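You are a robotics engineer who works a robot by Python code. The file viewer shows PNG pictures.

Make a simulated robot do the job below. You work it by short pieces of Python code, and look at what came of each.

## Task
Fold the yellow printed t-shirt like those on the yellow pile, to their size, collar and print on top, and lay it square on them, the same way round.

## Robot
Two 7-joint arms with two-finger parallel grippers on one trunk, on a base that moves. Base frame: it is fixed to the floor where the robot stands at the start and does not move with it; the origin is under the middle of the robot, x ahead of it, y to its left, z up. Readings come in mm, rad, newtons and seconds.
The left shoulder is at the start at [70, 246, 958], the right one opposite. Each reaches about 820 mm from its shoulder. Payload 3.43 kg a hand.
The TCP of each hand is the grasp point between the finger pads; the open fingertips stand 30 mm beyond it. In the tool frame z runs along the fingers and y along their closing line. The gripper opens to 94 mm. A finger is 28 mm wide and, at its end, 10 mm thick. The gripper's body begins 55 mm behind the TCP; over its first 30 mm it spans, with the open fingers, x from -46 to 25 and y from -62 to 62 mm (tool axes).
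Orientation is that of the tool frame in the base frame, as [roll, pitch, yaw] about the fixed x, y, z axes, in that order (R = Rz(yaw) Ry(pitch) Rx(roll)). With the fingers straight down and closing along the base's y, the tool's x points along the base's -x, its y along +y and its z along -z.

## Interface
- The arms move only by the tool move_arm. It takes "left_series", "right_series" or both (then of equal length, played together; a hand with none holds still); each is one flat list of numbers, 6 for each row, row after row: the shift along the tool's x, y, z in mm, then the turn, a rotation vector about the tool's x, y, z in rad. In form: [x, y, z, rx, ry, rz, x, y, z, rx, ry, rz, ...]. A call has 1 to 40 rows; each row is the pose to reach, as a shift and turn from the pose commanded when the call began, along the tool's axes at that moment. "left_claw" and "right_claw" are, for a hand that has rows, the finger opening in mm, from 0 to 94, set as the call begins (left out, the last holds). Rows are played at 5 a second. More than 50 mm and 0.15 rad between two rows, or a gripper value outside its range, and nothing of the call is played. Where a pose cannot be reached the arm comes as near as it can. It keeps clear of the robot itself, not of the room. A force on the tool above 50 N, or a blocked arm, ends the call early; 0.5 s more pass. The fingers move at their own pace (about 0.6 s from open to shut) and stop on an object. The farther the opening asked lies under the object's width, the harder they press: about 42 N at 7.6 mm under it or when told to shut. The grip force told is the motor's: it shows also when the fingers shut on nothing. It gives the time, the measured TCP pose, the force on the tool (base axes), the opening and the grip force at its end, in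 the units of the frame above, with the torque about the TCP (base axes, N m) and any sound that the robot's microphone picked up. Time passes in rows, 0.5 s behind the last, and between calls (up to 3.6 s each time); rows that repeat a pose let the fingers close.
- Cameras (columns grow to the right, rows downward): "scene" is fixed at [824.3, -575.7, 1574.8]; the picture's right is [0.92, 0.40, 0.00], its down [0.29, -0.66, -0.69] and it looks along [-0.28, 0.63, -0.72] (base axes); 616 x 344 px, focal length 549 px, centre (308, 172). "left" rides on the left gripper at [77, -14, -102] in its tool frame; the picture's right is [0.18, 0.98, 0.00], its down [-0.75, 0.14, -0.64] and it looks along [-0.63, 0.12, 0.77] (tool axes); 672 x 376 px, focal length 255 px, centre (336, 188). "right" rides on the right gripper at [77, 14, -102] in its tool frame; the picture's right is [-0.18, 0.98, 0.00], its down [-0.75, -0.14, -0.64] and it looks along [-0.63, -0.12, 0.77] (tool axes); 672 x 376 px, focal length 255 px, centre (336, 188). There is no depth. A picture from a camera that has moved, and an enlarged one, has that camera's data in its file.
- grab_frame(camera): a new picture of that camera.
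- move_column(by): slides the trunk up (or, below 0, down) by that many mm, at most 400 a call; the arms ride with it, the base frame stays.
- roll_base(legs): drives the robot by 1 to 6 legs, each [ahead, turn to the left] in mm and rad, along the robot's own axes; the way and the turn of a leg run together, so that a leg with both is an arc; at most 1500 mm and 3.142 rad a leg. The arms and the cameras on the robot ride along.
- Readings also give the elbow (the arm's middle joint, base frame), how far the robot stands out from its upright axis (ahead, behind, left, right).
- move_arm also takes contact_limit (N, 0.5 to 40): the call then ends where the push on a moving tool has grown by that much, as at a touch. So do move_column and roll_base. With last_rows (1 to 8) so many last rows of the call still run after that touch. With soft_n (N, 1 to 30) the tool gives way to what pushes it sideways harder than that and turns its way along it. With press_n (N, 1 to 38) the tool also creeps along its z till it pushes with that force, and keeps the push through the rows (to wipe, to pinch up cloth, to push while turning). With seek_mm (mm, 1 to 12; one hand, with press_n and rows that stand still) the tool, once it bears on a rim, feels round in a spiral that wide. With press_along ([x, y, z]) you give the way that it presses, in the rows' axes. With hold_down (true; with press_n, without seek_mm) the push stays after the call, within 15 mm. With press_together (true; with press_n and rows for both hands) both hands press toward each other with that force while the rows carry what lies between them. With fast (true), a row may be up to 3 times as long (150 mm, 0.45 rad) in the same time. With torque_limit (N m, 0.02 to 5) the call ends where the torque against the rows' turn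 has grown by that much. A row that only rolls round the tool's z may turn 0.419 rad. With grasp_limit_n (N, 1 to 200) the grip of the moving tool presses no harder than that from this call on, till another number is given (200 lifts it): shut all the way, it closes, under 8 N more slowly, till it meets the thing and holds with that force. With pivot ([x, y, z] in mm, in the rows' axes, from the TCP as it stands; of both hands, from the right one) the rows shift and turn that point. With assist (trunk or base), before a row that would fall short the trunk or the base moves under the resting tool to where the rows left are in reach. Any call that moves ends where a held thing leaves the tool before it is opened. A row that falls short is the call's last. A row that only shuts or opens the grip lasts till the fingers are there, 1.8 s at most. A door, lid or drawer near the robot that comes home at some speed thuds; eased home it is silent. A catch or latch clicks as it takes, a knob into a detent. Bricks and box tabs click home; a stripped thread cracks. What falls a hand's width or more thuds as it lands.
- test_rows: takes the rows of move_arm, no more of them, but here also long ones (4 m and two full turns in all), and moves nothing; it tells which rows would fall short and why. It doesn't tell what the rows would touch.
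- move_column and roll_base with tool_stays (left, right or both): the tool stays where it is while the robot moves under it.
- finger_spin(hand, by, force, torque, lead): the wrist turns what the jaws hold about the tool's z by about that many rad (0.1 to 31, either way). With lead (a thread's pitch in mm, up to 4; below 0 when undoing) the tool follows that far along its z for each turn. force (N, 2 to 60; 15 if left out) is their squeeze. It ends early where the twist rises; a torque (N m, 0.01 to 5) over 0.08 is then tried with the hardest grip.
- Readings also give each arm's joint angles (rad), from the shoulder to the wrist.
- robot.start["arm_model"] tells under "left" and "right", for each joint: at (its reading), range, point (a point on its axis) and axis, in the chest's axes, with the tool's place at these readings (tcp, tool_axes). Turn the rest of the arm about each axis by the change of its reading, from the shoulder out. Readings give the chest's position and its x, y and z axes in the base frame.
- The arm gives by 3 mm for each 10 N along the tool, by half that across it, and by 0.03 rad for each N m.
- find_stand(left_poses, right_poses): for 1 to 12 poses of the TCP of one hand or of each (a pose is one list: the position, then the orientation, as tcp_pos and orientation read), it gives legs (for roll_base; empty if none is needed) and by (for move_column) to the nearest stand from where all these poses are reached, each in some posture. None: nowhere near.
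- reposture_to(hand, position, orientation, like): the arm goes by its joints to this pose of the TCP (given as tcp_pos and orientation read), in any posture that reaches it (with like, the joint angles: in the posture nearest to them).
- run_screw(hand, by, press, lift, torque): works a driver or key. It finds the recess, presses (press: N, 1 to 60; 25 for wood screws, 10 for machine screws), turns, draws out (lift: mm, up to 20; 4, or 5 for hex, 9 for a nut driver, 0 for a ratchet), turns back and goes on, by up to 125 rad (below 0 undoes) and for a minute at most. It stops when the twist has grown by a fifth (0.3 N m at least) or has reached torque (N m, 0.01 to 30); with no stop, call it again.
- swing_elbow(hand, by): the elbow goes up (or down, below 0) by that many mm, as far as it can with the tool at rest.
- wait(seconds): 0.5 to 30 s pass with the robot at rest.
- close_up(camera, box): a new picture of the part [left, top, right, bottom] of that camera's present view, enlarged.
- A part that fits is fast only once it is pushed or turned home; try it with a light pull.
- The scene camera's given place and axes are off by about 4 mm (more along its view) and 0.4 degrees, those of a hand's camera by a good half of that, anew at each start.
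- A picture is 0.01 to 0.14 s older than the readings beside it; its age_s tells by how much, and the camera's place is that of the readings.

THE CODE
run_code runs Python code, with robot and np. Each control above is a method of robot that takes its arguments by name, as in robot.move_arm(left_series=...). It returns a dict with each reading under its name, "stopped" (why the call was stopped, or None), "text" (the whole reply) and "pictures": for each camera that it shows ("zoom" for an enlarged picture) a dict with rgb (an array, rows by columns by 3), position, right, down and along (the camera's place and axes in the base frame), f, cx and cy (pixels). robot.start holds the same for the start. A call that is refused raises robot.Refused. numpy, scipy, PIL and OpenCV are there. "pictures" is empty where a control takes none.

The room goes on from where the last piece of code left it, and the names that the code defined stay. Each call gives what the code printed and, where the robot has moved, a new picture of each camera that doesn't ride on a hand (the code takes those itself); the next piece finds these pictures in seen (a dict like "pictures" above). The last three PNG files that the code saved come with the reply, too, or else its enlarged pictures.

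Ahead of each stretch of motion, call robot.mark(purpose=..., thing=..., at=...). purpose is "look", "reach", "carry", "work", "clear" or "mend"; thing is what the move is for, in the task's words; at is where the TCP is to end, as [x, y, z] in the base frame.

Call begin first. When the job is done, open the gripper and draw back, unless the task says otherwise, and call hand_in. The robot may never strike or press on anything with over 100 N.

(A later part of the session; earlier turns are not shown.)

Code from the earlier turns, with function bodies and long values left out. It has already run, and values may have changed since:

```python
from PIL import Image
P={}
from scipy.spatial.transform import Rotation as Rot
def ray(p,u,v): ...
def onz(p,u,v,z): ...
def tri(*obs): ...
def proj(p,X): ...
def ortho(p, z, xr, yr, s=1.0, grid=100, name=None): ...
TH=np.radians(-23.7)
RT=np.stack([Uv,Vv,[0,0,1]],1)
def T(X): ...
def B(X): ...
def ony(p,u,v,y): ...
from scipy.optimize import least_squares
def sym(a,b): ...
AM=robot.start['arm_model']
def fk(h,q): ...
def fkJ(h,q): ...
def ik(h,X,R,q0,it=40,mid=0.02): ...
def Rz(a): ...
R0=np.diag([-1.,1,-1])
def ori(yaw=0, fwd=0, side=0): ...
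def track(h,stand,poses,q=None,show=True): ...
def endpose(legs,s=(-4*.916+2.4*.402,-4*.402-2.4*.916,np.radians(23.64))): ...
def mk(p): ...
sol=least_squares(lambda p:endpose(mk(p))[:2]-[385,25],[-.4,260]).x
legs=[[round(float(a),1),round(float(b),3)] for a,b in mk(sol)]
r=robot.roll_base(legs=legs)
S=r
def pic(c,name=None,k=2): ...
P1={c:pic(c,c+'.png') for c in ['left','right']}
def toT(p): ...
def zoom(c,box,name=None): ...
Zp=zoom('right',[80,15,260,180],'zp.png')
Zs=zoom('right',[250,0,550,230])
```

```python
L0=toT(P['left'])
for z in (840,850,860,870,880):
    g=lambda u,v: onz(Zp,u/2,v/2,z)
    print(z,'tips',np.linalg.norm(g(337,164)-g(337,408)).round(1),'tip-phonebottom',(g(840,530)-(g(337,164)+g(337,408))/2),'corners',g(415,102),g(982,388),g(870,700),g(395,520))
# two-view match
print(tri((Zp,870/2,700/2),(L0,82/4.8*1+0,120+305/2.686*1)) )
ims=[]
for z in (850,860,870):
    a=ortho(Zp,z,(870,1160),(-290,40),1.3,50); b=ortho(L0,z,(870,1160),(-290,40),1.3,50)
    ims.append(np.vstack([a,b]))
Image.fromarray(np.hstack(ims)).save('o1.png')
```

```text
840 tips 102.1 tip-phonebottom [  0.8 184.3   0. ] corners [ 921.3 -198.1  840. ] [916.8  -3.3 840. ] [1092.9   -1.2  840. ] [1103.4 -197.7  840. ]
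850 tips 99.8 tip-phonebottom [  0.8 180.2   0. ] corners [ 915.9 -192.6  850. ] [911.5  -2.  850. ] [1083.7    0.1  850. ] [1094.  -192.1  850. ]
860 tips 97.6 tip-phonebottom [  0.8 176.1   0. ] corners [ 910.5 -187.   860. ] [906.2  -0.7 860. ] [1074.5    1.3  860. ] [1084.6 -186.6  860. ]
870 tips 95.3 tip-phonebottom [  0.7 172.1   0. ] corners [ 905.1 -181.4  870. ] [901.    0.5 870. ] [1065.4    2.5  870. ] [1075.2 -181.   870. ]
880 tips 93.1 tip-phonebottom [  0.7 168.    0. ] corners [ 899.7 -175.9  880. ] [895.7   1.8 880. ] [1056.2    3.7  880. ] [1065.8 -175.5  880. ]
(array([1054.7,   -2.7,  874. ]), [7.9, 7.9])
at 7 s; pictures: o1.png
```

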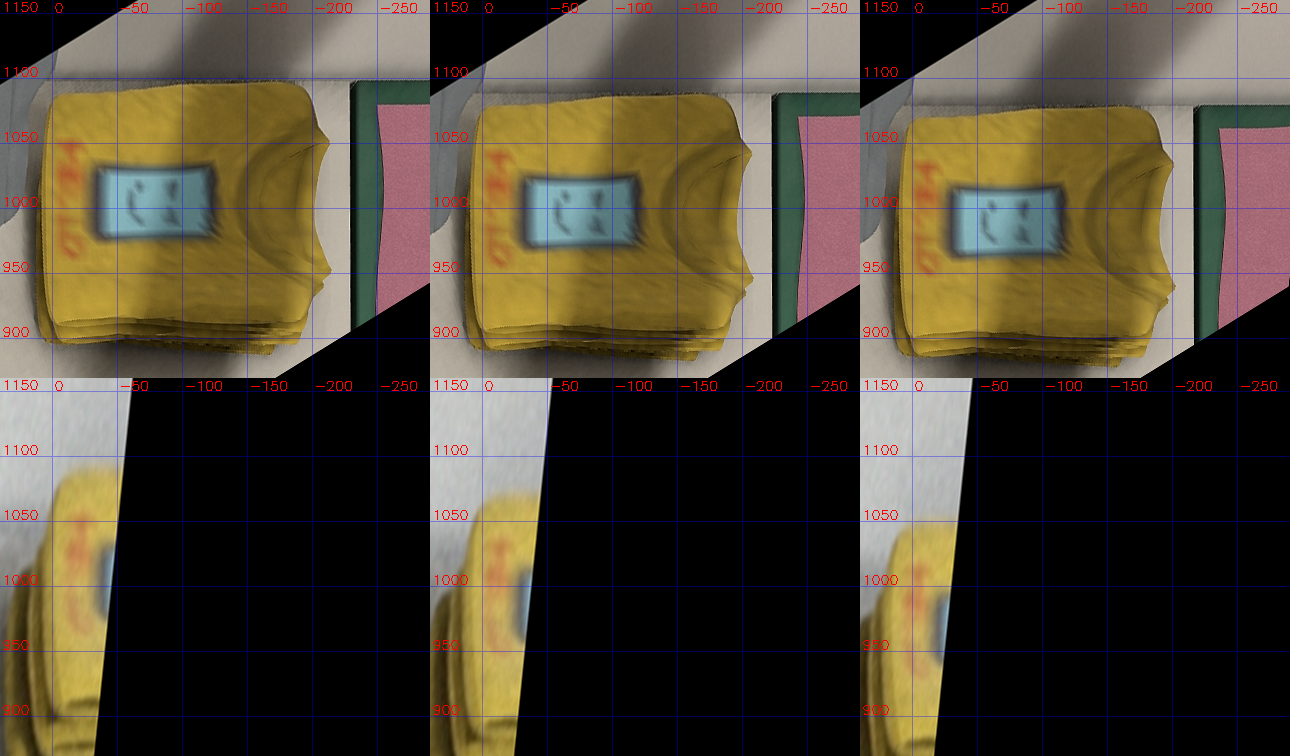

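```python
from scipy.interpolate import CubicSpline, PchipInterpolator
def pose(h,s=None):
    s=s or S
    return T(s[h+'_tcp_pos']), RT.T@Rot.from_euler('xyz',s[h+'_orientation']).as_matrix()
def torows(h,poses,start=None):
    X0,Ra=start or pose(h); out=[]
    for X,R in poses:
        out+=list(Ra.T@(np.asarray(X,float)-X0))+list(Rot.from_matrix(Ra.T@R).as_rotvec())
    return [round(float(v),4) for v in out]
def ease(n):
    t=np.arange(1,n+1)/n
    return 0.5*t+0.5*(3*t**2-2*t**3)
def spline(h,vias,n,start=None):
    X0,Ra=start or pose(h)
    Xs=np.array([X0]+[v[0] for v in vias],float)
    rv=np.array([np.zeros(3)]+[Rot.from_matrix(v[1]@Ra.T).as_rotvec() for v in vias])
    d=np.r_[0,np.cumsum(np.maximum(np.linalg.norm(np.diff(Xs,axis=0),axis=1),300*np.linalg.norm(np.diff(rv,axis=0),axis=1))+1e-6)];d/=d[-1]
    t=ease(n)
    return [(x,Rot.from_rotvec(r).as_matrix()@Ra) for x,r in zip(PchipInterpolator(d,Xs)(t),PchipInterpolator(d,rv)(t))]
def steps(rows):
    a=np.vstack([np.zeros(6),np.array(rows).reshape(-1,6)])
    return np.linalg.norm(np.diff(a[:,:3],axis=0),axis=1).max().round(1), max((Rot.from_rotvec(a[i]  [3:]).inv()*Rot.from_rotvec(a[i+1][3:])).magnitude() for i in range(len(a)-1)).round(3)
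def rep(r):
    global S
    S=r
    print('t',r['time_s'],'stopped',r['stopped'],{k:v for k,v in r.items() if k not in robot.start and k!='text'})
    for h in('left','right'):
        X,R=pose(h)
        print(h,X,'z-axis',np.round(R[:,2],2).tolist(),'yaw',round(np.degrees(np.arctan2(-R[0,1],R[1,1])),1),'F',T(r[h+'_contact_force']),'w',r[h+'_grip_width'],'g',r[h+'_grip_force'],'elbow',T(r[h+'_elbow']),r[h+'_joint angles'])
    print('chest',T(r['chest position']),'hd',round(np.degrees(r['robot x, y, heading'][2]-TH),1))
def stand():
    c=T(S['chest position']);return (c[0],c[1],np.degrees(S['robot x, y, heading'][2]-TH),c[2]-958)
def fl(X): return [round(float(v),1) for v in B(X)]
rep(S)
pl=spline('left',[((655,270,1010),ori(8)),((641,210,880),ori(0))],14)
pr=spline('right',[((980,190,1020),ori(8)),((1030,210,880),ori(0))],14)
Lr,Rr=torows('left',pl),torows('right',pr);print(steps(Lr),steps(Rr))
print(robot.test_rows(left_series=Lr,right_series=Rr)['text'])
# whole first fold
def fold1(U,h): return [((U,210,830),ori(0)),((U,320,995),ori(0)),((U,250,900),ori(0,0,15)),((U,165,830),ori(0,0,25))]
print(robot.test_rows(left_series=torows('left',pl+fold1(641,'left')),right_series=torows('right',pr+fold1(1030,'right')))['text'])
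track('left',stand(),pl[3::5]+fold1(641,'left'),S['left_joint angles']);track('right',stand(),pr[3::5]+fold1(1030,'right'),S['right_joint angles']);
```

```text
t 7.1 stopped None {}
left [ 700.9  484.2 1197. ] z-axis [-0.0, 0.0, -1.0] yaw 42.3 F [-0.2 -0.2  0.4] w 93.9 g 0.2 elbow [ 406.   346.4 1303. ] [2.676, -0.051, 0.339, 0.951, 0.641, -2.154, 1.056]
right [ 743.1   94.5 1191.3] z-axis [-0.0, 0.0, -1.0] yaw 42.2 F [-0.1  0.2 -0.3] w 93.9 g 0.1 elbow [ 801.  -207.6 1249. ] [2.826, 0.89, 1.218, 1.941, 1.576, 2.452, -3.011]
chest [ 389.8   30.7 1057.9] hd 42.3
Traceback (most recent call last):
  File "code10", line 37, in <module>
    Lr,Rr=torows('left',pl),torows('right',pr);print(steps(Lr),steps(Rr))
                                                     ~~~~~^^^^
  File "code10", line 22, in steps
    return np.linalg.norm(np.diff(a[:,:3],axis=0),axis=1).max().round(1), max((Rot.from_rotvec(a[i]  [3:]).inv()*Rot.from_rotvec(a[i+1][3:])).magnitude() for i in range(len(a)-1)).round(3)
                                                                          ^^^^^^^^^^^^^^^^^^^^^^^^^^^^^^^^^^^^^^^^^^^^^^^^^^^^^^^^^^^^^^^^^^^^^^^^^^^^^^^^^^^^^^^^^^^^^^^^^^^^^^^^^^^^^^^
AttributeError: 'float' object has no attribute 'round'
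at 7 s; pictures: none, as the robot has not moved
```

```python
def steps(rows):
    a=np.vstack([np.zeros(6),np.array(rows).reshape(-1,6)])
    return round(float(np.linalg.norm(np.diff(a[:,:3],axis=0),axis=1).max()),1), round(float(max((Rot.from_rotvec(a[i][3:]).inv()*Rot.from_rotvec(a[i+1][3:])).magnitude() for i in range(len(a)-1))),3)
print(steps(Lr),steps(Rr))
print(robot.test_rows(left_series=Lr,right_series=Rr)['text'])
def fold1(U,h): return [((U,210,830),ori(0)),((U,320,995),ori(0)),((U,250,900),ori(0,0,15)),((U,165,830),ori(0,0,25))]
print(robot.test_rows(left_series=torows('left',pl+fold1(641,'left')),right_series=torows('right',pr+fold1(1030,'right')))['text'])
track('left',stand(),pl[3::5]+fold1(641,'left'),S['left_joint angles']);track('right',stand(),pr[3::5]+fold1(1030,'right'),S['right_joint angles']);
```

```text
(37.7, 0.079) (39.9, 0.078)
every row is in reach
every row is in reach
left [ 681.5  391.8 1139.2] err 0.0 [2.72, 0.23, 0.82, 1.46, 0.14, -1.87, 1.08] elbow [ 346.3  383.5 1311.9] wrist(chest) [458.7  70.6 271.3]
left [ 654.6  268.  1007.1] err 0.0 [2.43, 0.33, 1.21, 1.94, -0.35, -1.55, 1.2] elbow [ 373.5  438.6 1265.8] wrist(chest) [355.5  -2.6 139.2]
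left [641. 210. 880.] err 0.0 [2.17, 0.17, 1.19, 2.08, -0.77, -1.29, 1.31] elbow [ 443.1  440.5 1213.1] wrist(chest) [306.5 -36.4  12.1]
left [641 210 830] err 0.0 [2.05, 0.13, 1.14, 2.07, -0.95, -1.23, 1.36] elbow [ 463.3  446.  1179.9] wrist(chest) [306.5 -36.4 -37.9]
left [641 320 995] err 0.0 [2.27, 0.51, 1.27, 1.99, -0.48, -1.69, 1.11] elbow [ 352.3  487.6 1222.3] wrist(chest) [380.5  44.9 127.1]
left [641 250 900] err 0.0 [2.22, 0.15, 1.21, 2.07, -0.77, -1.56, 1.46] elbow [ 441.6  431.3 1224.7] wrist(chest) [300.3 -43.2  25.6]
left [641 165 830] err 0.0 [2.07, -0.27, 1.22, 1.92, -0.84, -1.68, 1.82] elbow [ 526.   346.4 1178.5] wrist(chest) [ 222.1 -129.1  -55.7]
right [ 850.   137.6 1145.2] err 0.0 [2.62, 0.88, 1.12, 1.78, 1.41, 2.33, -2.89] elbow [ 830.5 -180.3 1228.7] wrist(chest) [ 412.2 -230.9  277.3]
right [ 980.7  190.3 1018.8] err 0.0 [2.28, 0.8, 1.0, 1.49, 1.41, 1.94, -2.61] elbow [ 866.4 -124.8 1189. ] wrist(chest) [ 544.3 -279.8  150.9]
right [1030.  210.  880.] err 0.0 [1.97, 0.74, 0.98, 1.34, 1.45, 1.61, -2.41] elbow [ 888.1  -87.7 1132.8] wrist(chest) [ 594.  -298.4   12.1]
right [1030  210  830] err 0.0 [1.88, 0.73, 0.97, 1.33, 1.47, 1.5, -2.36] elbow [ 892.2  -81.8 1112.9] wrist(chest) [ 594.  -298.4  -37.9]
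right [1030  320  995] err 0.0 [1.97, 0.23, 0.97, 0.62, 1.55, 1.97, -2.76] elbow [ 836.6   47.4 1153.6] wrist(chest) [ 668.1 -217.1  127.1]
right [1030  250  900] err 0.0 [1.93, 0.8, 1.1, 1.37, 1.55, 1.4, -2.34] elbow [ 891.  -102.2 1123.1] wrist(chest) [ 587.9 -305.2   25.6]
right [1030  165  830] err 0.0 [1.82, 1.18, 1.11, 1.66, 1.55, 1.1, -2.34] elbow [ 879.4 -205.5 1078.5] wrist(chest) [ 509.7 -391.1  -55.7]
at 7 s; pictures: scene
```

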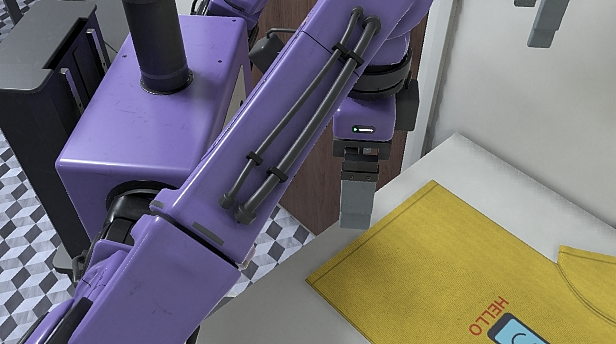

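```python
def go(pl=None,pr=None,**kw):
    a={}
    if pl is not None: a['left_series']=torows('left',pl)
    if pr is not None: a['right_series']=torows('right',pr)
    r=robot.move_arm(**a,**kw); rep(r); return r
pl=spline('left',[((655,270,1010),ori(8)),((641,210,850),ori(0))],15)
pr=spline('right',[((980,190,1020),ori(8)),((1030,210,850),ori(0))],15)
robot.mark(purpose='reach',thing='yellow printed t-shirt, right fold line at hem and shoulder',at=fl((1030,210,830)))
go(pl,pr,left_claw=54,right_claw=54)
P2={c:toT(pic(c,c+'.png')) for c in ['left','right']}
a=ortho(P2['left'],801,(580,760),(110,310),3,50);b=ortho(P2['right'],801,(940,1120),(110,310),3,50)
Image.fromarray(np.hstack([a,b])).save('o1.png')
```

```text
t 10.6 stopped None {"left joints allow a turn about the tool's z of": [5.236, -1.222], "right joints allow a turn about the tool's z of": [5.411, -0.524]}
left [641.3 210.3 850. ] z-axis [-0.0, -0.0, -1.0] yaw 0.0 F [-0.2  1.   1.3] w 53.9 g 0.1 elbow [ 447.1  344.8 1278. ] [2.51, -0.099, 0.927, 2.079, -0.485, -0.829, 0.899]
right [1029.9  210.4  849.8] z-axis [0.0, -0.0, -1.0] yaw 0.3 F [-0.2  0.2  0.7] w 53.9 g 0.0 elbow [ 894.2  -89.1 1107. ] [1.848, 0.768, 1.091, 1.34, 1.358, 1.606, -2.393]
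chest [ 389.8   31.3 1058.2] hd 42.3
at 11 s; pictures: scene, left.png, right.png, o1.png
```

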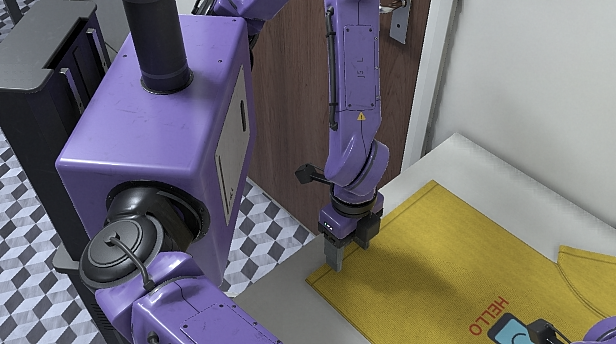

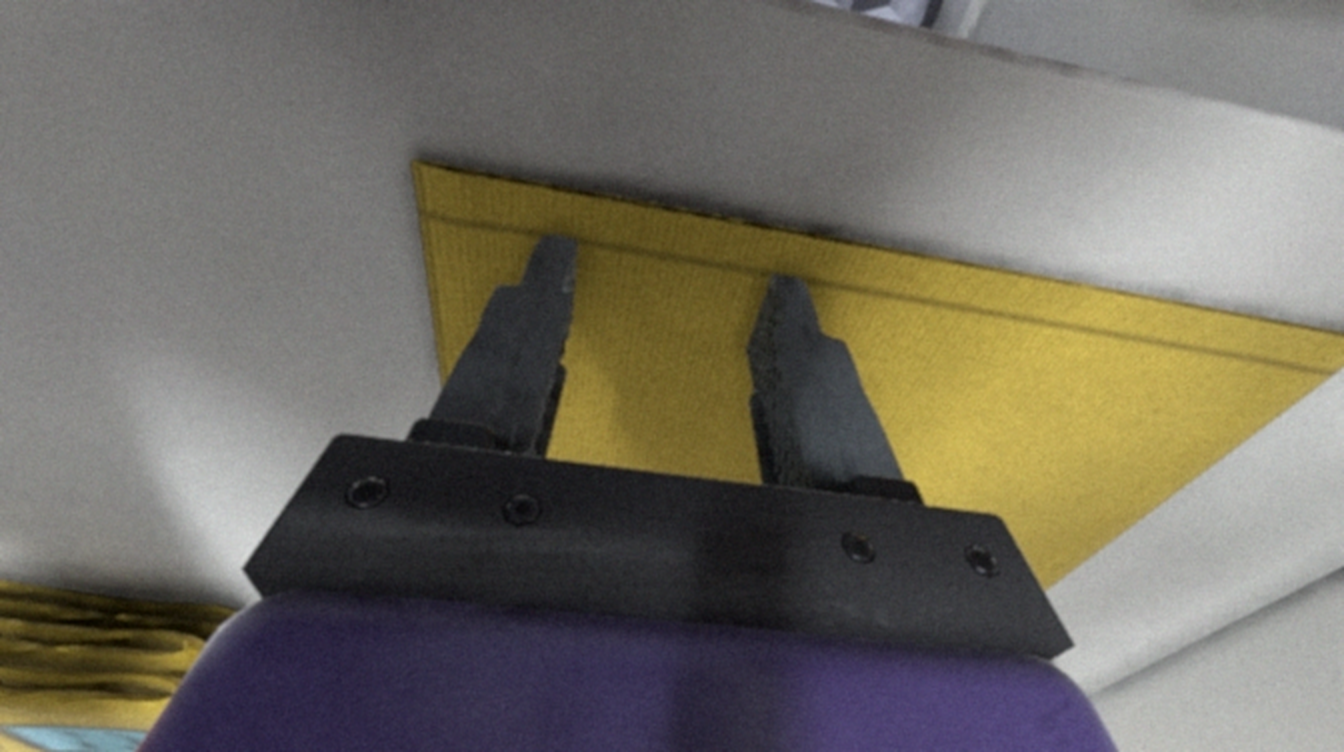

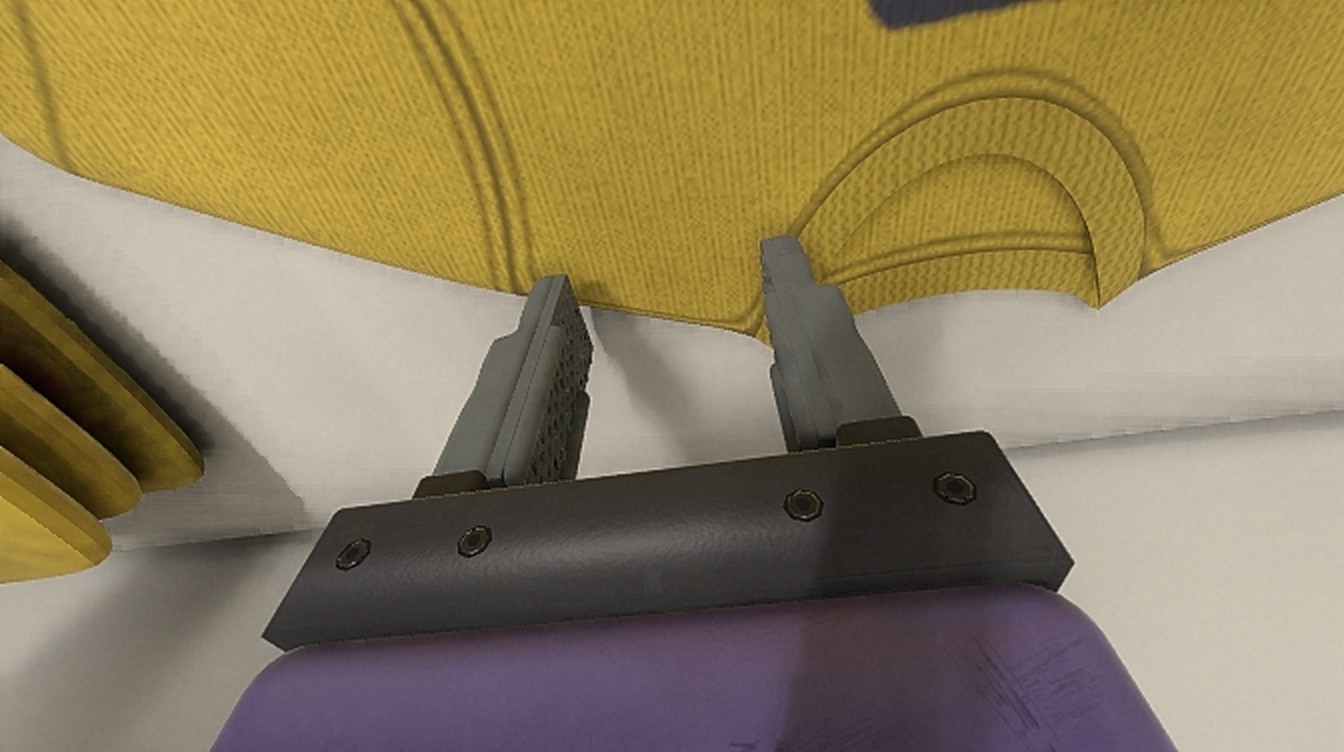

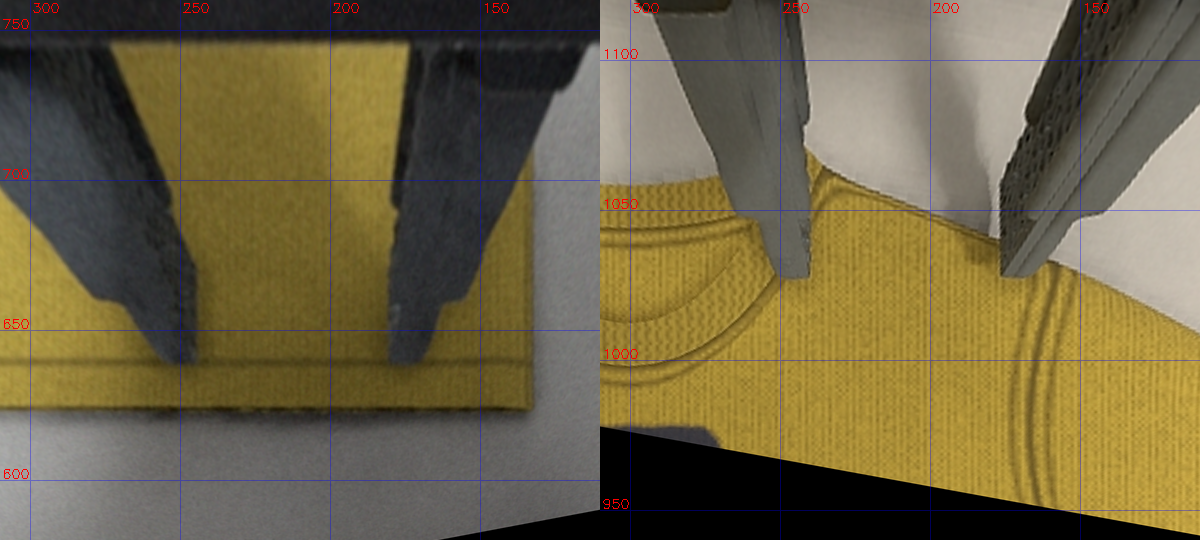

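```python
pl=[((642,210,z),ori(0)) for z in (844,840,840,840,840,840)]
pr=[((u,210,z),ori(0)) for u,z in zip((1027,1025,1025,1025,1025,1025),(844,840,840,840,840,840))]
go(pl,pr,press_n=7);
P3={c:toT(pic(c,c+'.png')) for c in ['left','right']}
```

```text
t 12.2 stopped None {'left_mean force': [0.38, -0.62, 0.39], 'right_mean force': [0.77, 0.25, 4.4], "left joints allow a turn about the tool's z of": [4.712, -0.873], "right joints allow a turn about the tool's z of": [5.411, -0.524]}
left [641.4 210.5 835.5] z-axis [0.0, -0.0, -1.0] yaw 0.0 F [0.3 0.  0.6] w 53.9 g 0.1 elbow [ 455.4  340.8 1273. ] [2.489, -0.133, 0.904, 2.073, -0.513, -0.782, 0.895]
right [1025.3  210.2  832.1] z-axis [0.0, 0.0, -1.0] yaw -0.3 F [1.7 0.6 8.3] w 53.9 g 0.2 elbow [ 894.6  -90.  1100. ] [1.815, 0.773, 1.093, 1.358, 1.351, 1.56, -2.347]
chest [ 389.2   31.2 1058.3] hd 42.3
at 12 s; pictures: scene, left.png, right.png
```

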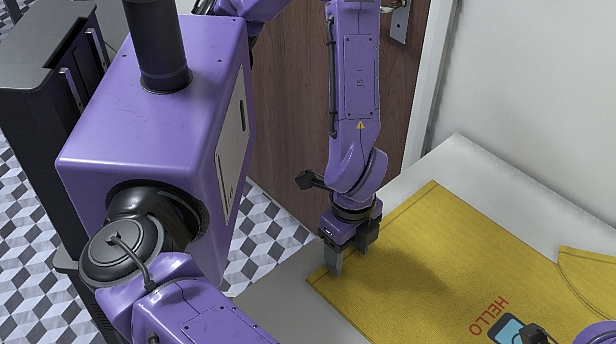

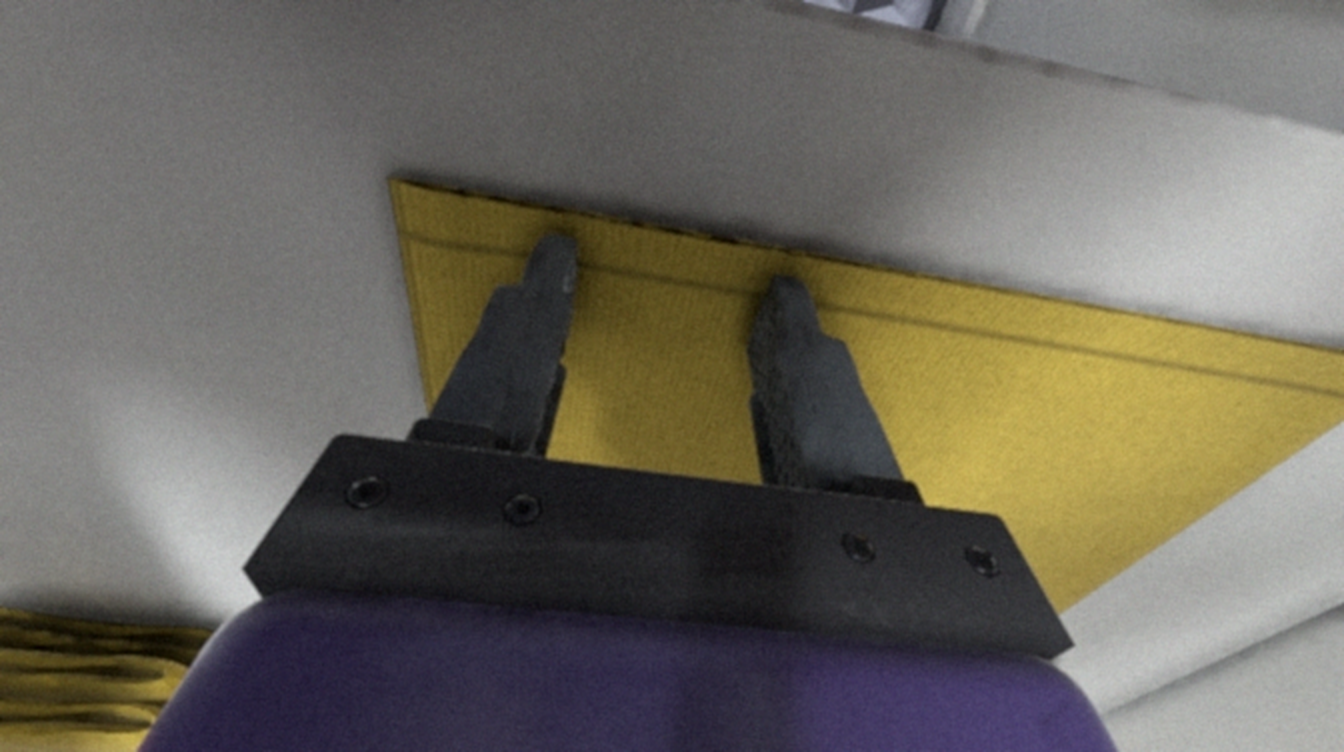

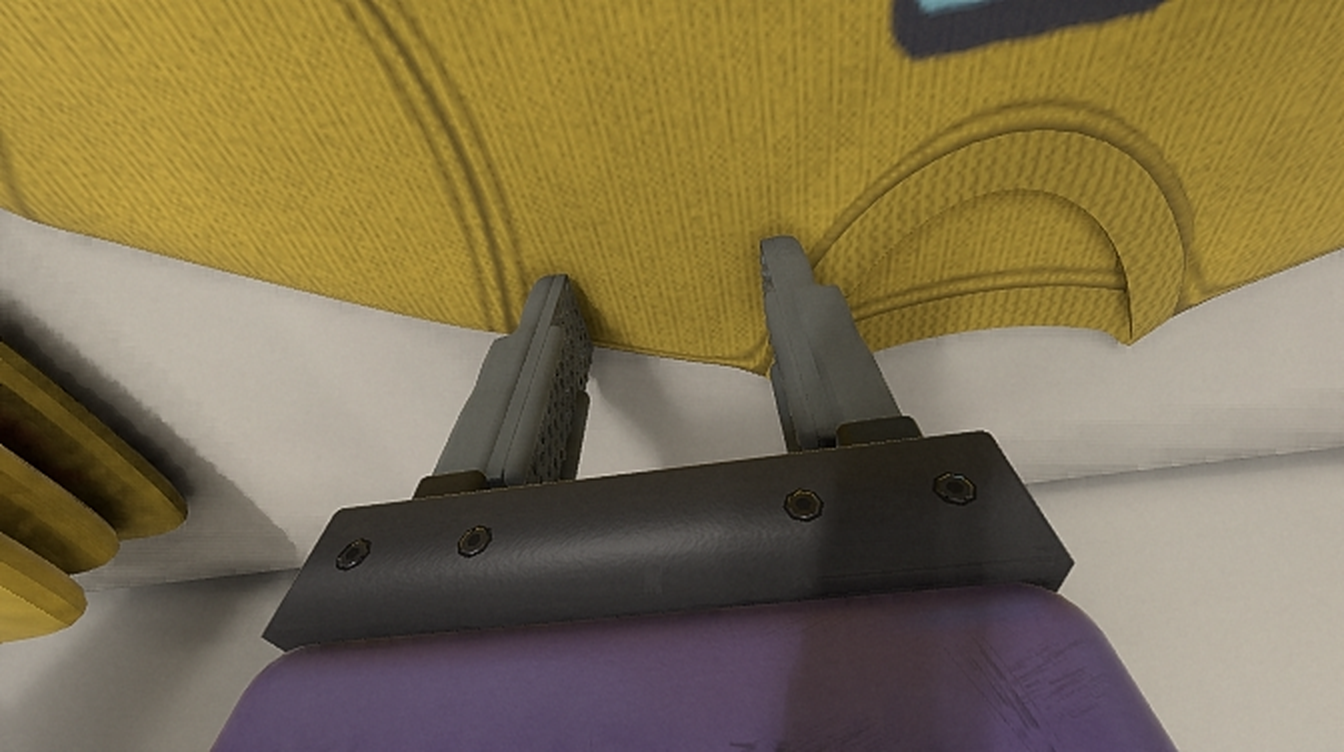

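```python
r=robot.move_arm(left_series=[0,0,3,0,0,0]*4,press_n=7);rep(r)
```

```text
t 13.1 stopped None {'left_mean force': [0.15, 1.32, 9.84], 'right_mean force': [1.79, 0.15, 7.61], "left joints allow a turn about the tool's z of": [4.712, -0.698]}
left [641.4 209.7 832.5] z-axis [0.0, -0.0, -1.0] yaw 0.0 F [-0.2  0.9  7.8] w 53.9 g 0.2 elbow [ 457.5  338.5 1272. ] [2.487, -0.143, 0.899, 2.07, -0.518, -0.771, 0.897]
right [1024.9  210.1  832.1] z-axis [0.0, 0.0, -1.0] yaw -0.3 F [1.3 0.6 7.9] w 53.9 g 0.0 elbow [ 894.6  -90.  1100. ] [1.815, 0.773, 1.093, 1.358, 1.351, 1.56, -2.346]
chest [ 388.7   31.  1058.3] hd 42.3
at 13 s; pictures: scene
```

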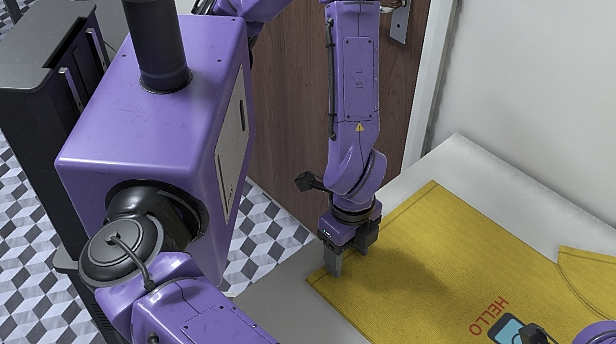

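```python
robot.mark(purpose='work',thing='yellow printed t-shirt, pinch the right fold line',at=fl((1025,210,832)))
r=robot.move_arm(left_series=[0]*6*7,right_series=[0]*6*7,left_claw=0,right_claw=0,press_n=7,grasp_limit_n=30);rep(r)
P4={c:toT(pic(c,c+'.png')) for c in ['left','right']}
zoom('scene',[270,170,616,344],'z.png');
```

```text
t 16.3 stopped None {'left_mean force': [0.33, -0.4, 6.96], 'right_mean force': [-1.05, 1.32, 7.02], "left joints allow a turn about the tool's z of": [4.712, -0.698], "right joints allow a turn about the tool's z of": [5.411, -0.524]}
left [641.4 209.5 832.8] z-axis [0.0, -0.0, -1.0] yaw 0.1 F [0.9 0.2 5.8] w 4.0 g 26.5 elbow [ 457.9  337.5 1272. ] [2.491, -0.147, 0.901, 2.072, -0.515, -0.768, 0.897]
right [1024.7  210.3  832.2] z-axis [-0.0, 0.0, -1.0] yaw -0.3 F [-1.6  0.6  7.9] w 4.3 g 26.1 elbow [ 895.1  -88.7 1099. ] [1.813, 0.77, 1.091, 1.351, 1.36, 1.564, -2.354]
chest [ 388.7   31.1 1058.2] hd 42.3
at 16 s; pictures: scene, left.png, right.png, z.png
```

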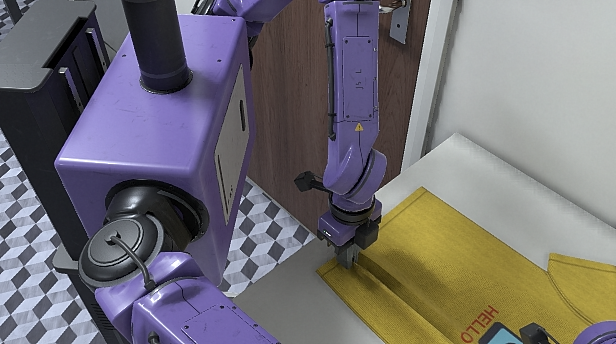

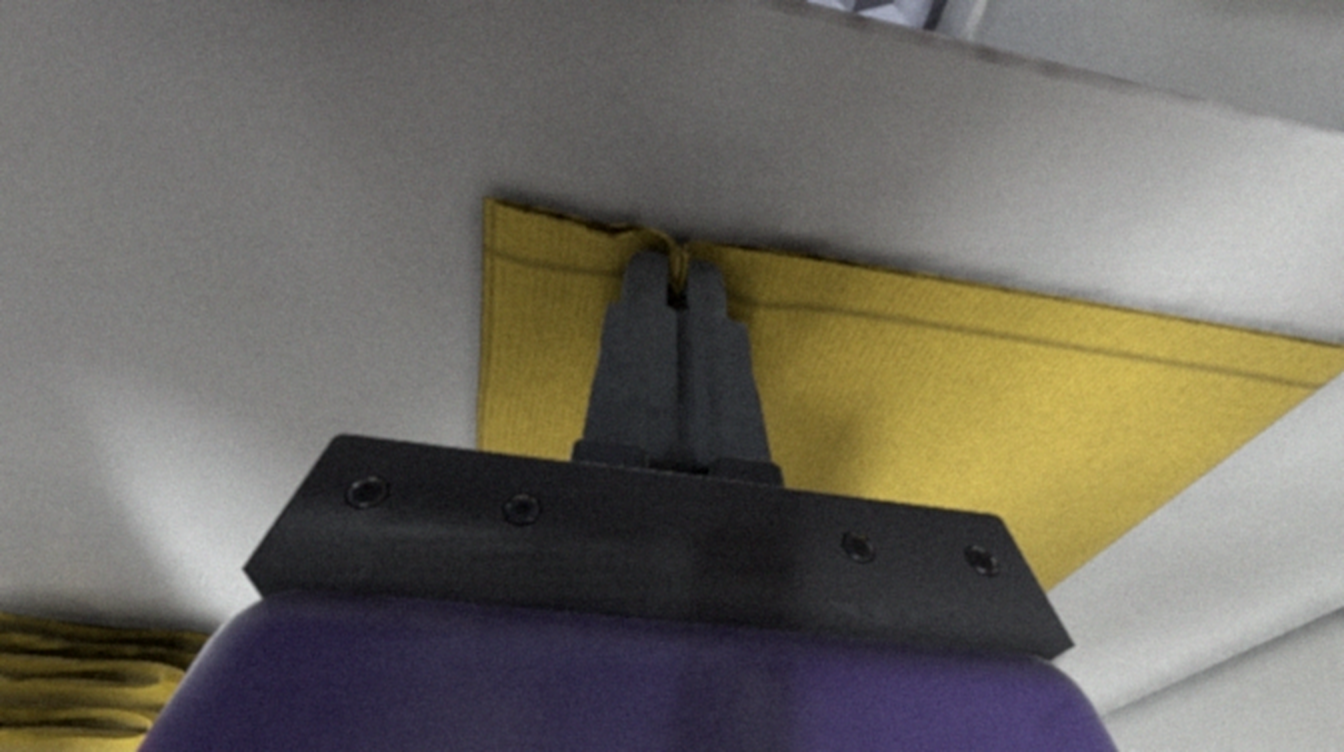

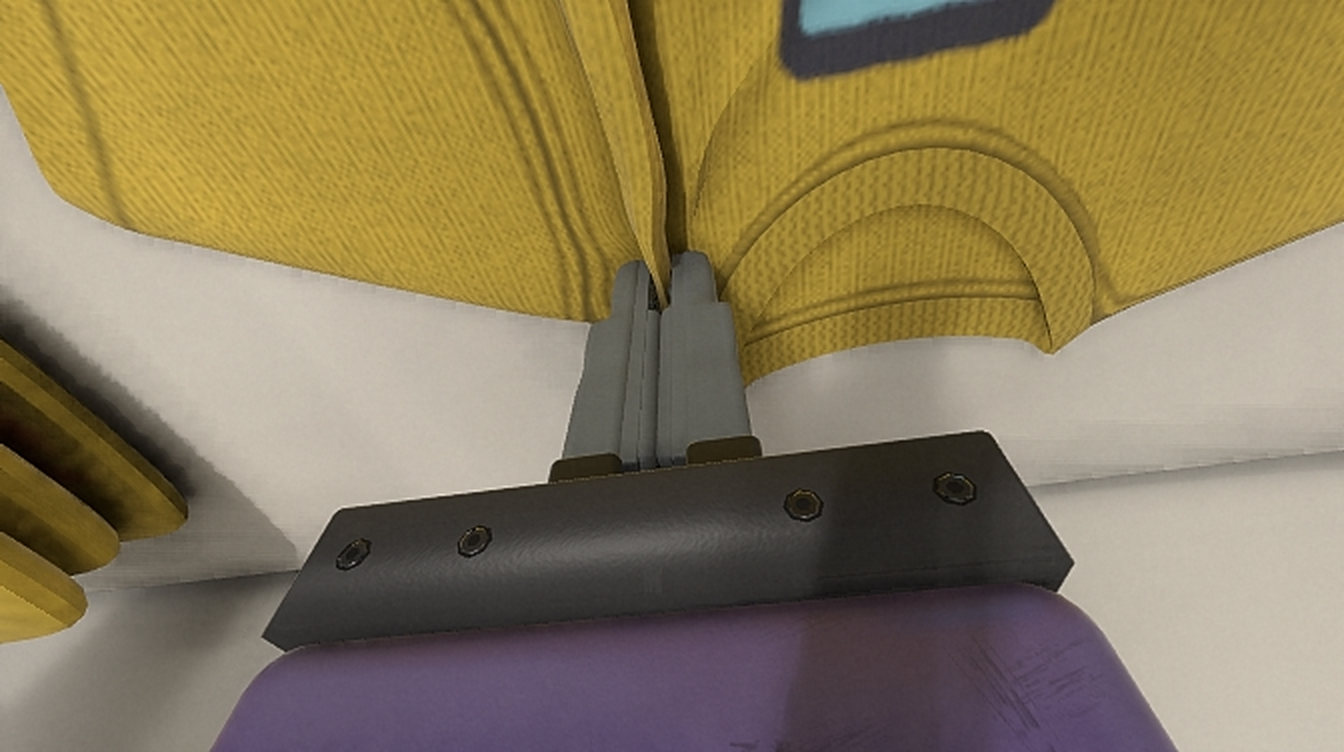

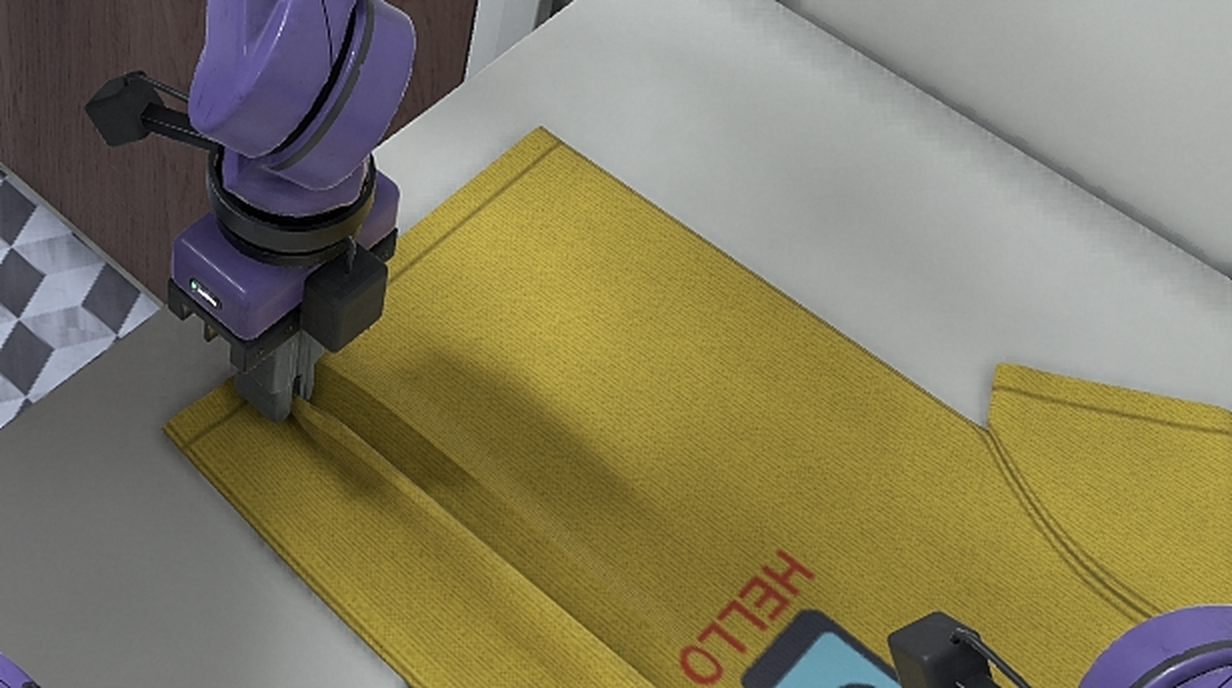

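```python
robot.mark(purpose='work',thing='yellow printed t-shirt, fold the right side under',at=fl((1025,285,995)))
pl=spline('left',[((640.5,230,905),ori(0)),((640.5,290,997),ori(0))],12)
pr=spline('right',[((1025.5,230,905),ori(0)),((1025.5,290,997),ori(0))],12)
print(robot.test_rows(left_series=torows('left',pl),right_series=torows('right',pr))['text'])
go(pl,pr)
P5={c:toT(pic(c,c+'.png')) for c in ['left','right']}
Z5=zoom('scene',[270,150,616,344],'z.png');
```

```text
every row is in reach
t 19.4 stopped None {"left joints allow a turn about the tool's z of": [5.061, -2.618], "right joints allow a turn about the tool's z of": [5.76, -0.349]}
left [640.9 290.2 994.5] z-axis [0.0, -0.0, -1.0] yaw 0.1 F [1.2 0.8 1.1] w 4.0 g 26.5 elbow [ 345.7  394.2 1307. ] [2.688, 0.26, 0.935, 2.007, -0.204, -1.323, 0.763]
right [1024.9  290.1  993.2] z-axis [0.0, -0.0, -1.0] yaw -0.3 F [ 0.1  0.1 -0.3] w 4.3 g 25.7 elbow [ 858.8   -0.9 1161. ] [2.005, 0.417, 1.086, 0.904, 1.422, 1.948, -2.637]
chest [ 389.9   31.3 1057.8] hd 42.3
at 20 s; pictures: scene, left.png, right.png, z.png
```

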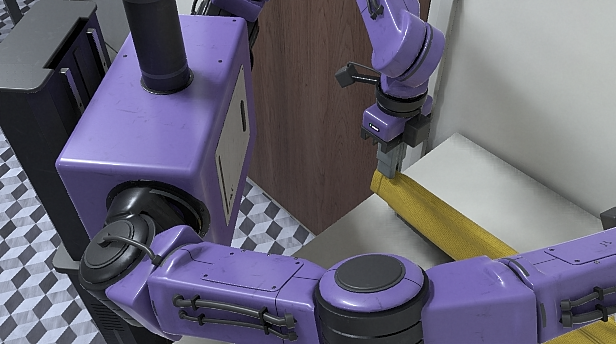

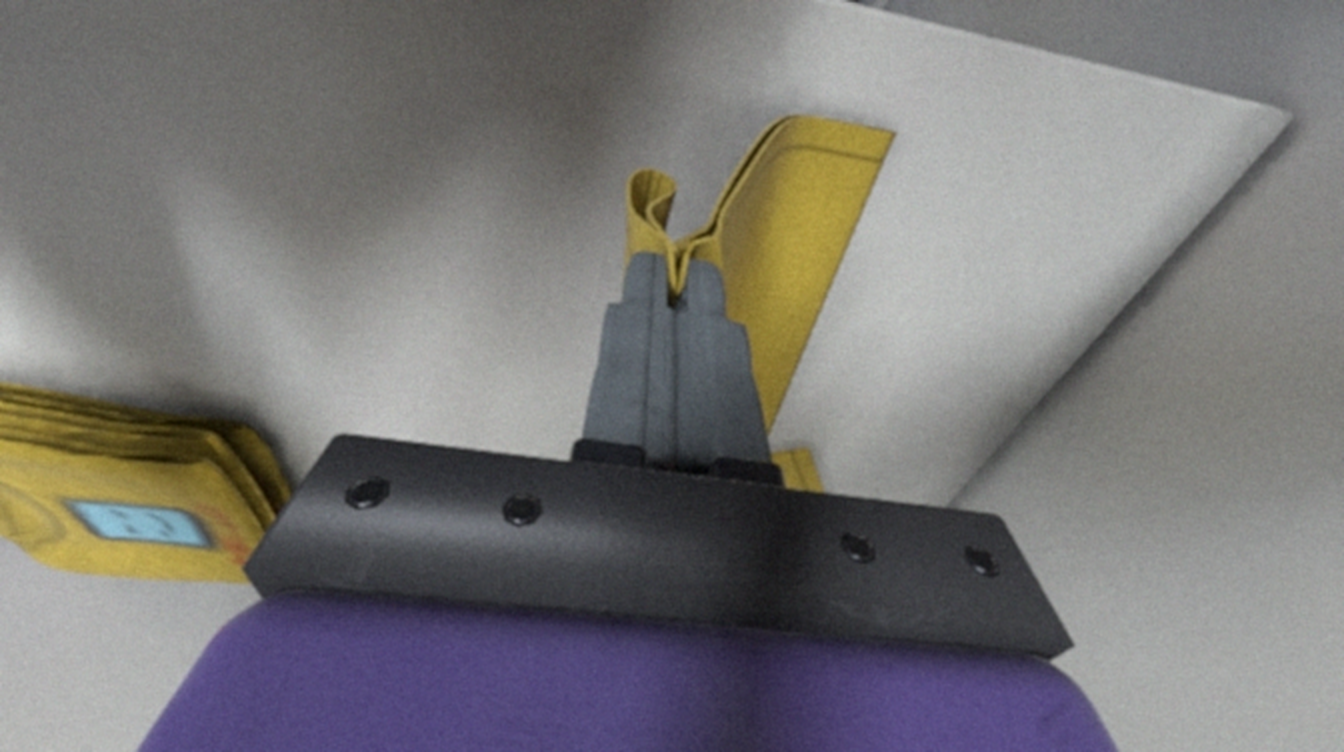

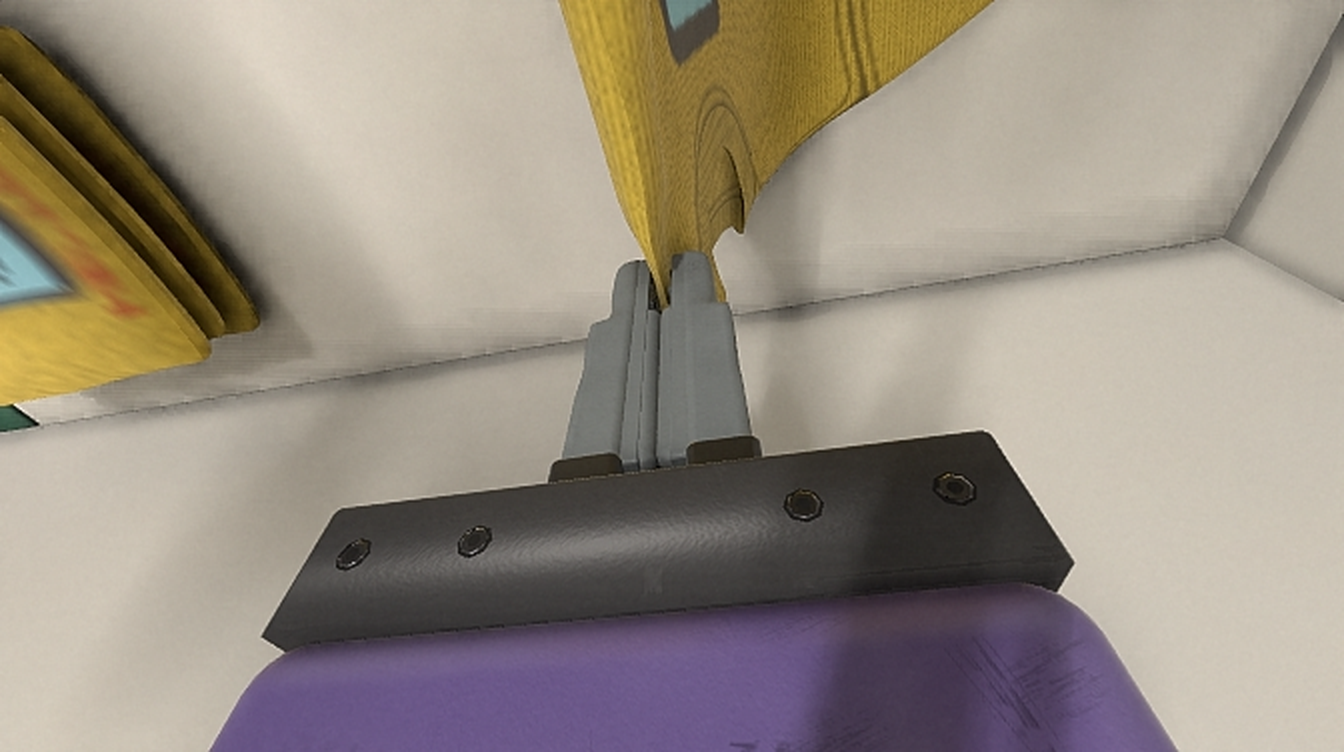

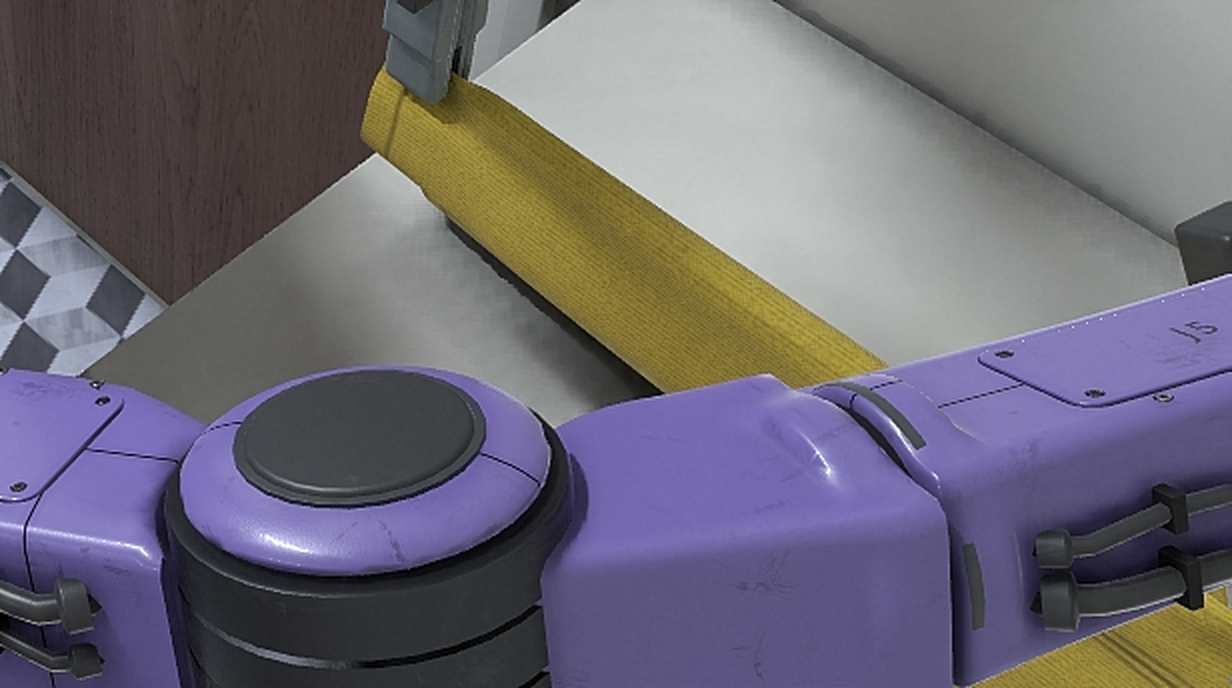

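```python
Za=zoom('left',[280,40,460,170],'za.png');Zb=zoom('right',[250,0,450,170],'zb.png')
print(onz(P5['left'],448,66,802))
```

```text
[616.3 409.4 802. ]
at 20 s; pictures: za.png, zb.png
```

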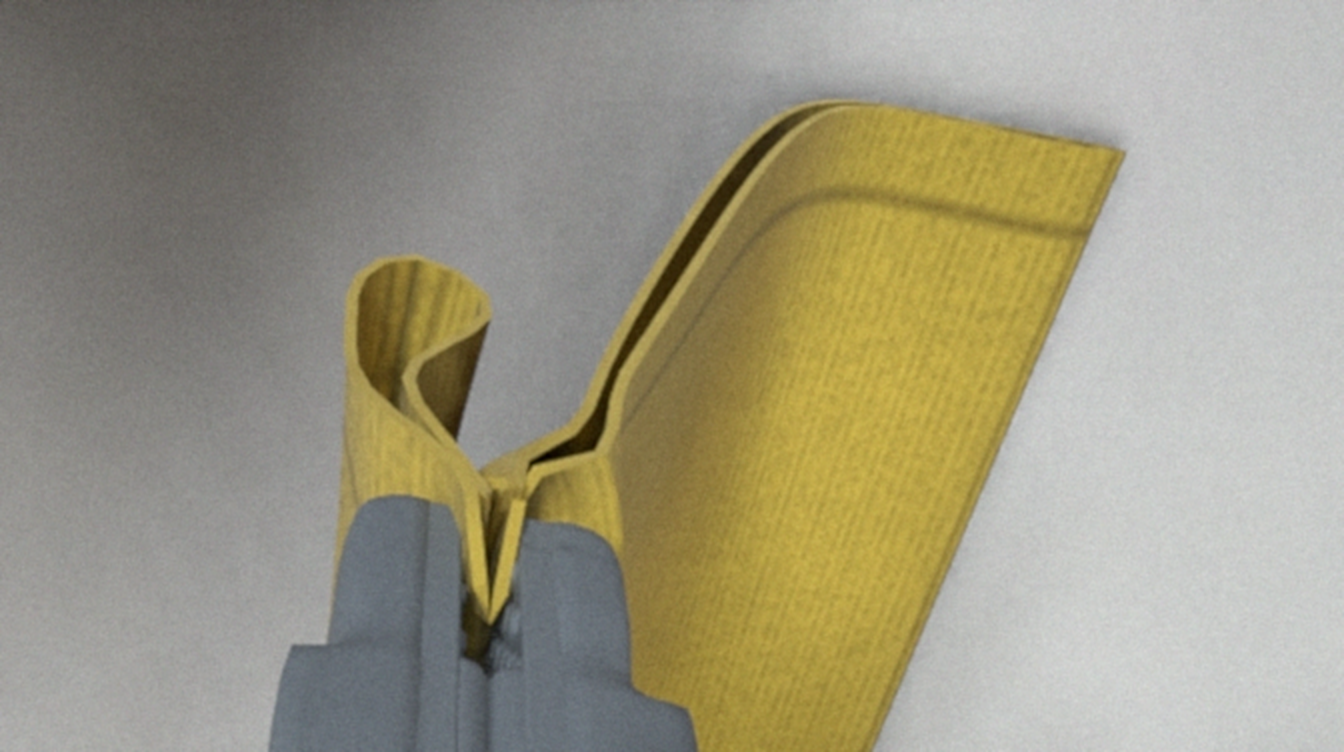

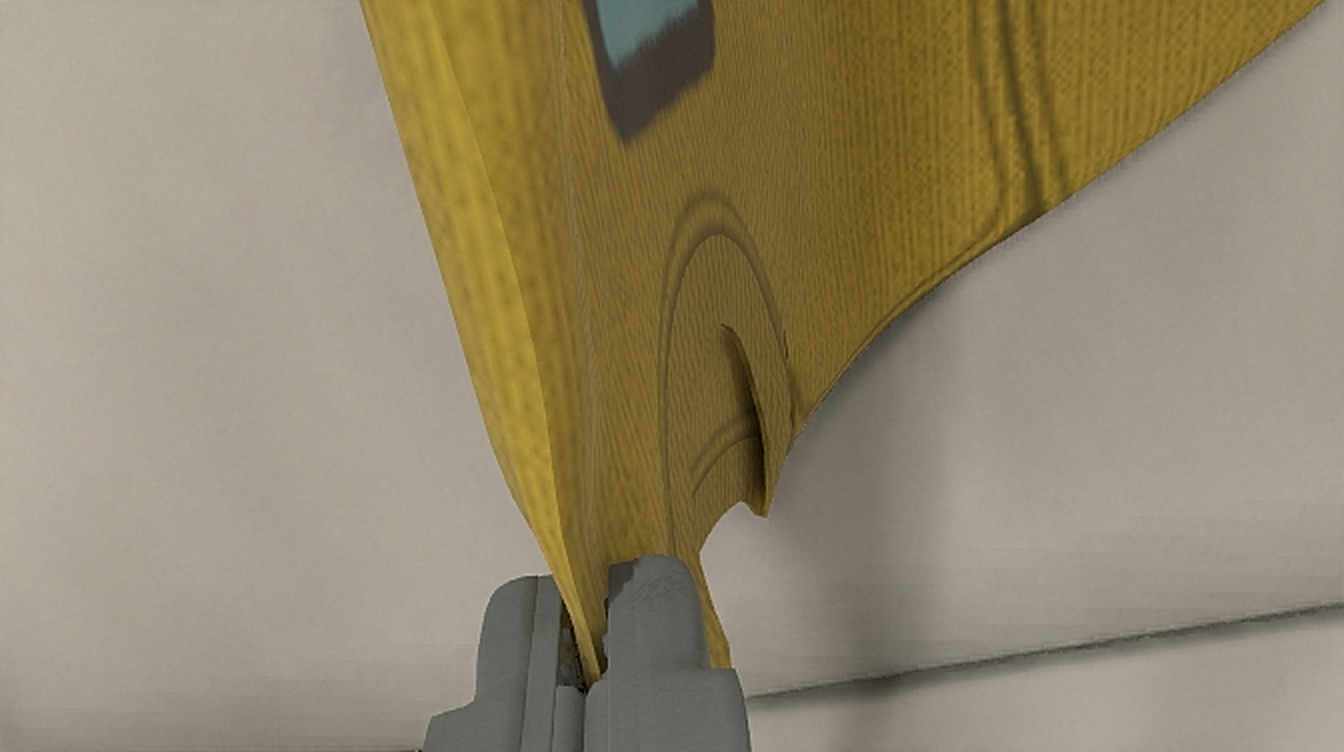

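```python
ZT=800.
def tip(U,V,h,R): return (np.array([U,V,ZT+h])-30*R[:,2],R)
path=[(280,140,3),(233,93,12),(183,46,22),(148,18,25),(131,12,25)]
pl=spline('left',[tip(640.5,v,h,ori(0,0,a)) for v,h,a in path],18)
pr=spline('right',[tip(1025.5,v,h,ori(0,0,a)) for v,h,a in path],18)
print(robot.test_rows(left_series=torows('left',pl),right_series=torows('right',pr))['text'])
track('left',stand(),pl[2::5],S['left_joint angles']);
```

```text
left hand would fall short: row 16, 17, 18 (row 16: the arm would meet the robot's body; short by 4.0 mm and 0.0 rad; the last pose is in reach with the trunk moved by 100.0 mm; with assist the robot looks for a place from which the rows are in reach)
left [640.5 277.8 969.1] err 0.0 [2.45, 0.32, 1.12, 2.04, -0.46, -1.43, 1.06] elbow [ 372.   436.9 1268.4] wrist(chest) [344.3   6.  101. ]
left [640.5 223.9 919.8] err 0.0 [2.35, 0.09, 1.22, 2.05, -0.64, -1.46, 1.38] elbow [ 436.   403.8 1254. ] wrist(chest) [287.3 -56.6  47.5]
left [640.5 164.5 867.5] err 0.0 [2.21, -0.23, 1.27, 1.94, -0.73, -1.62, 1.72] elbow [ 505.1  344.4 1216.2] wrist(chest) [ 225.4 -124.7  -15.2]
left [640.5 118.3 839.2] err 0.0 [1.98, -0.37, 1.32, 1.83, -0.78, -1.85, 1.95] elbow [ 542.4  325.5 1154.7] wrist(chest) [ 189.9 -163.7  -46.4]
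at 20 s; pictures: scene
```

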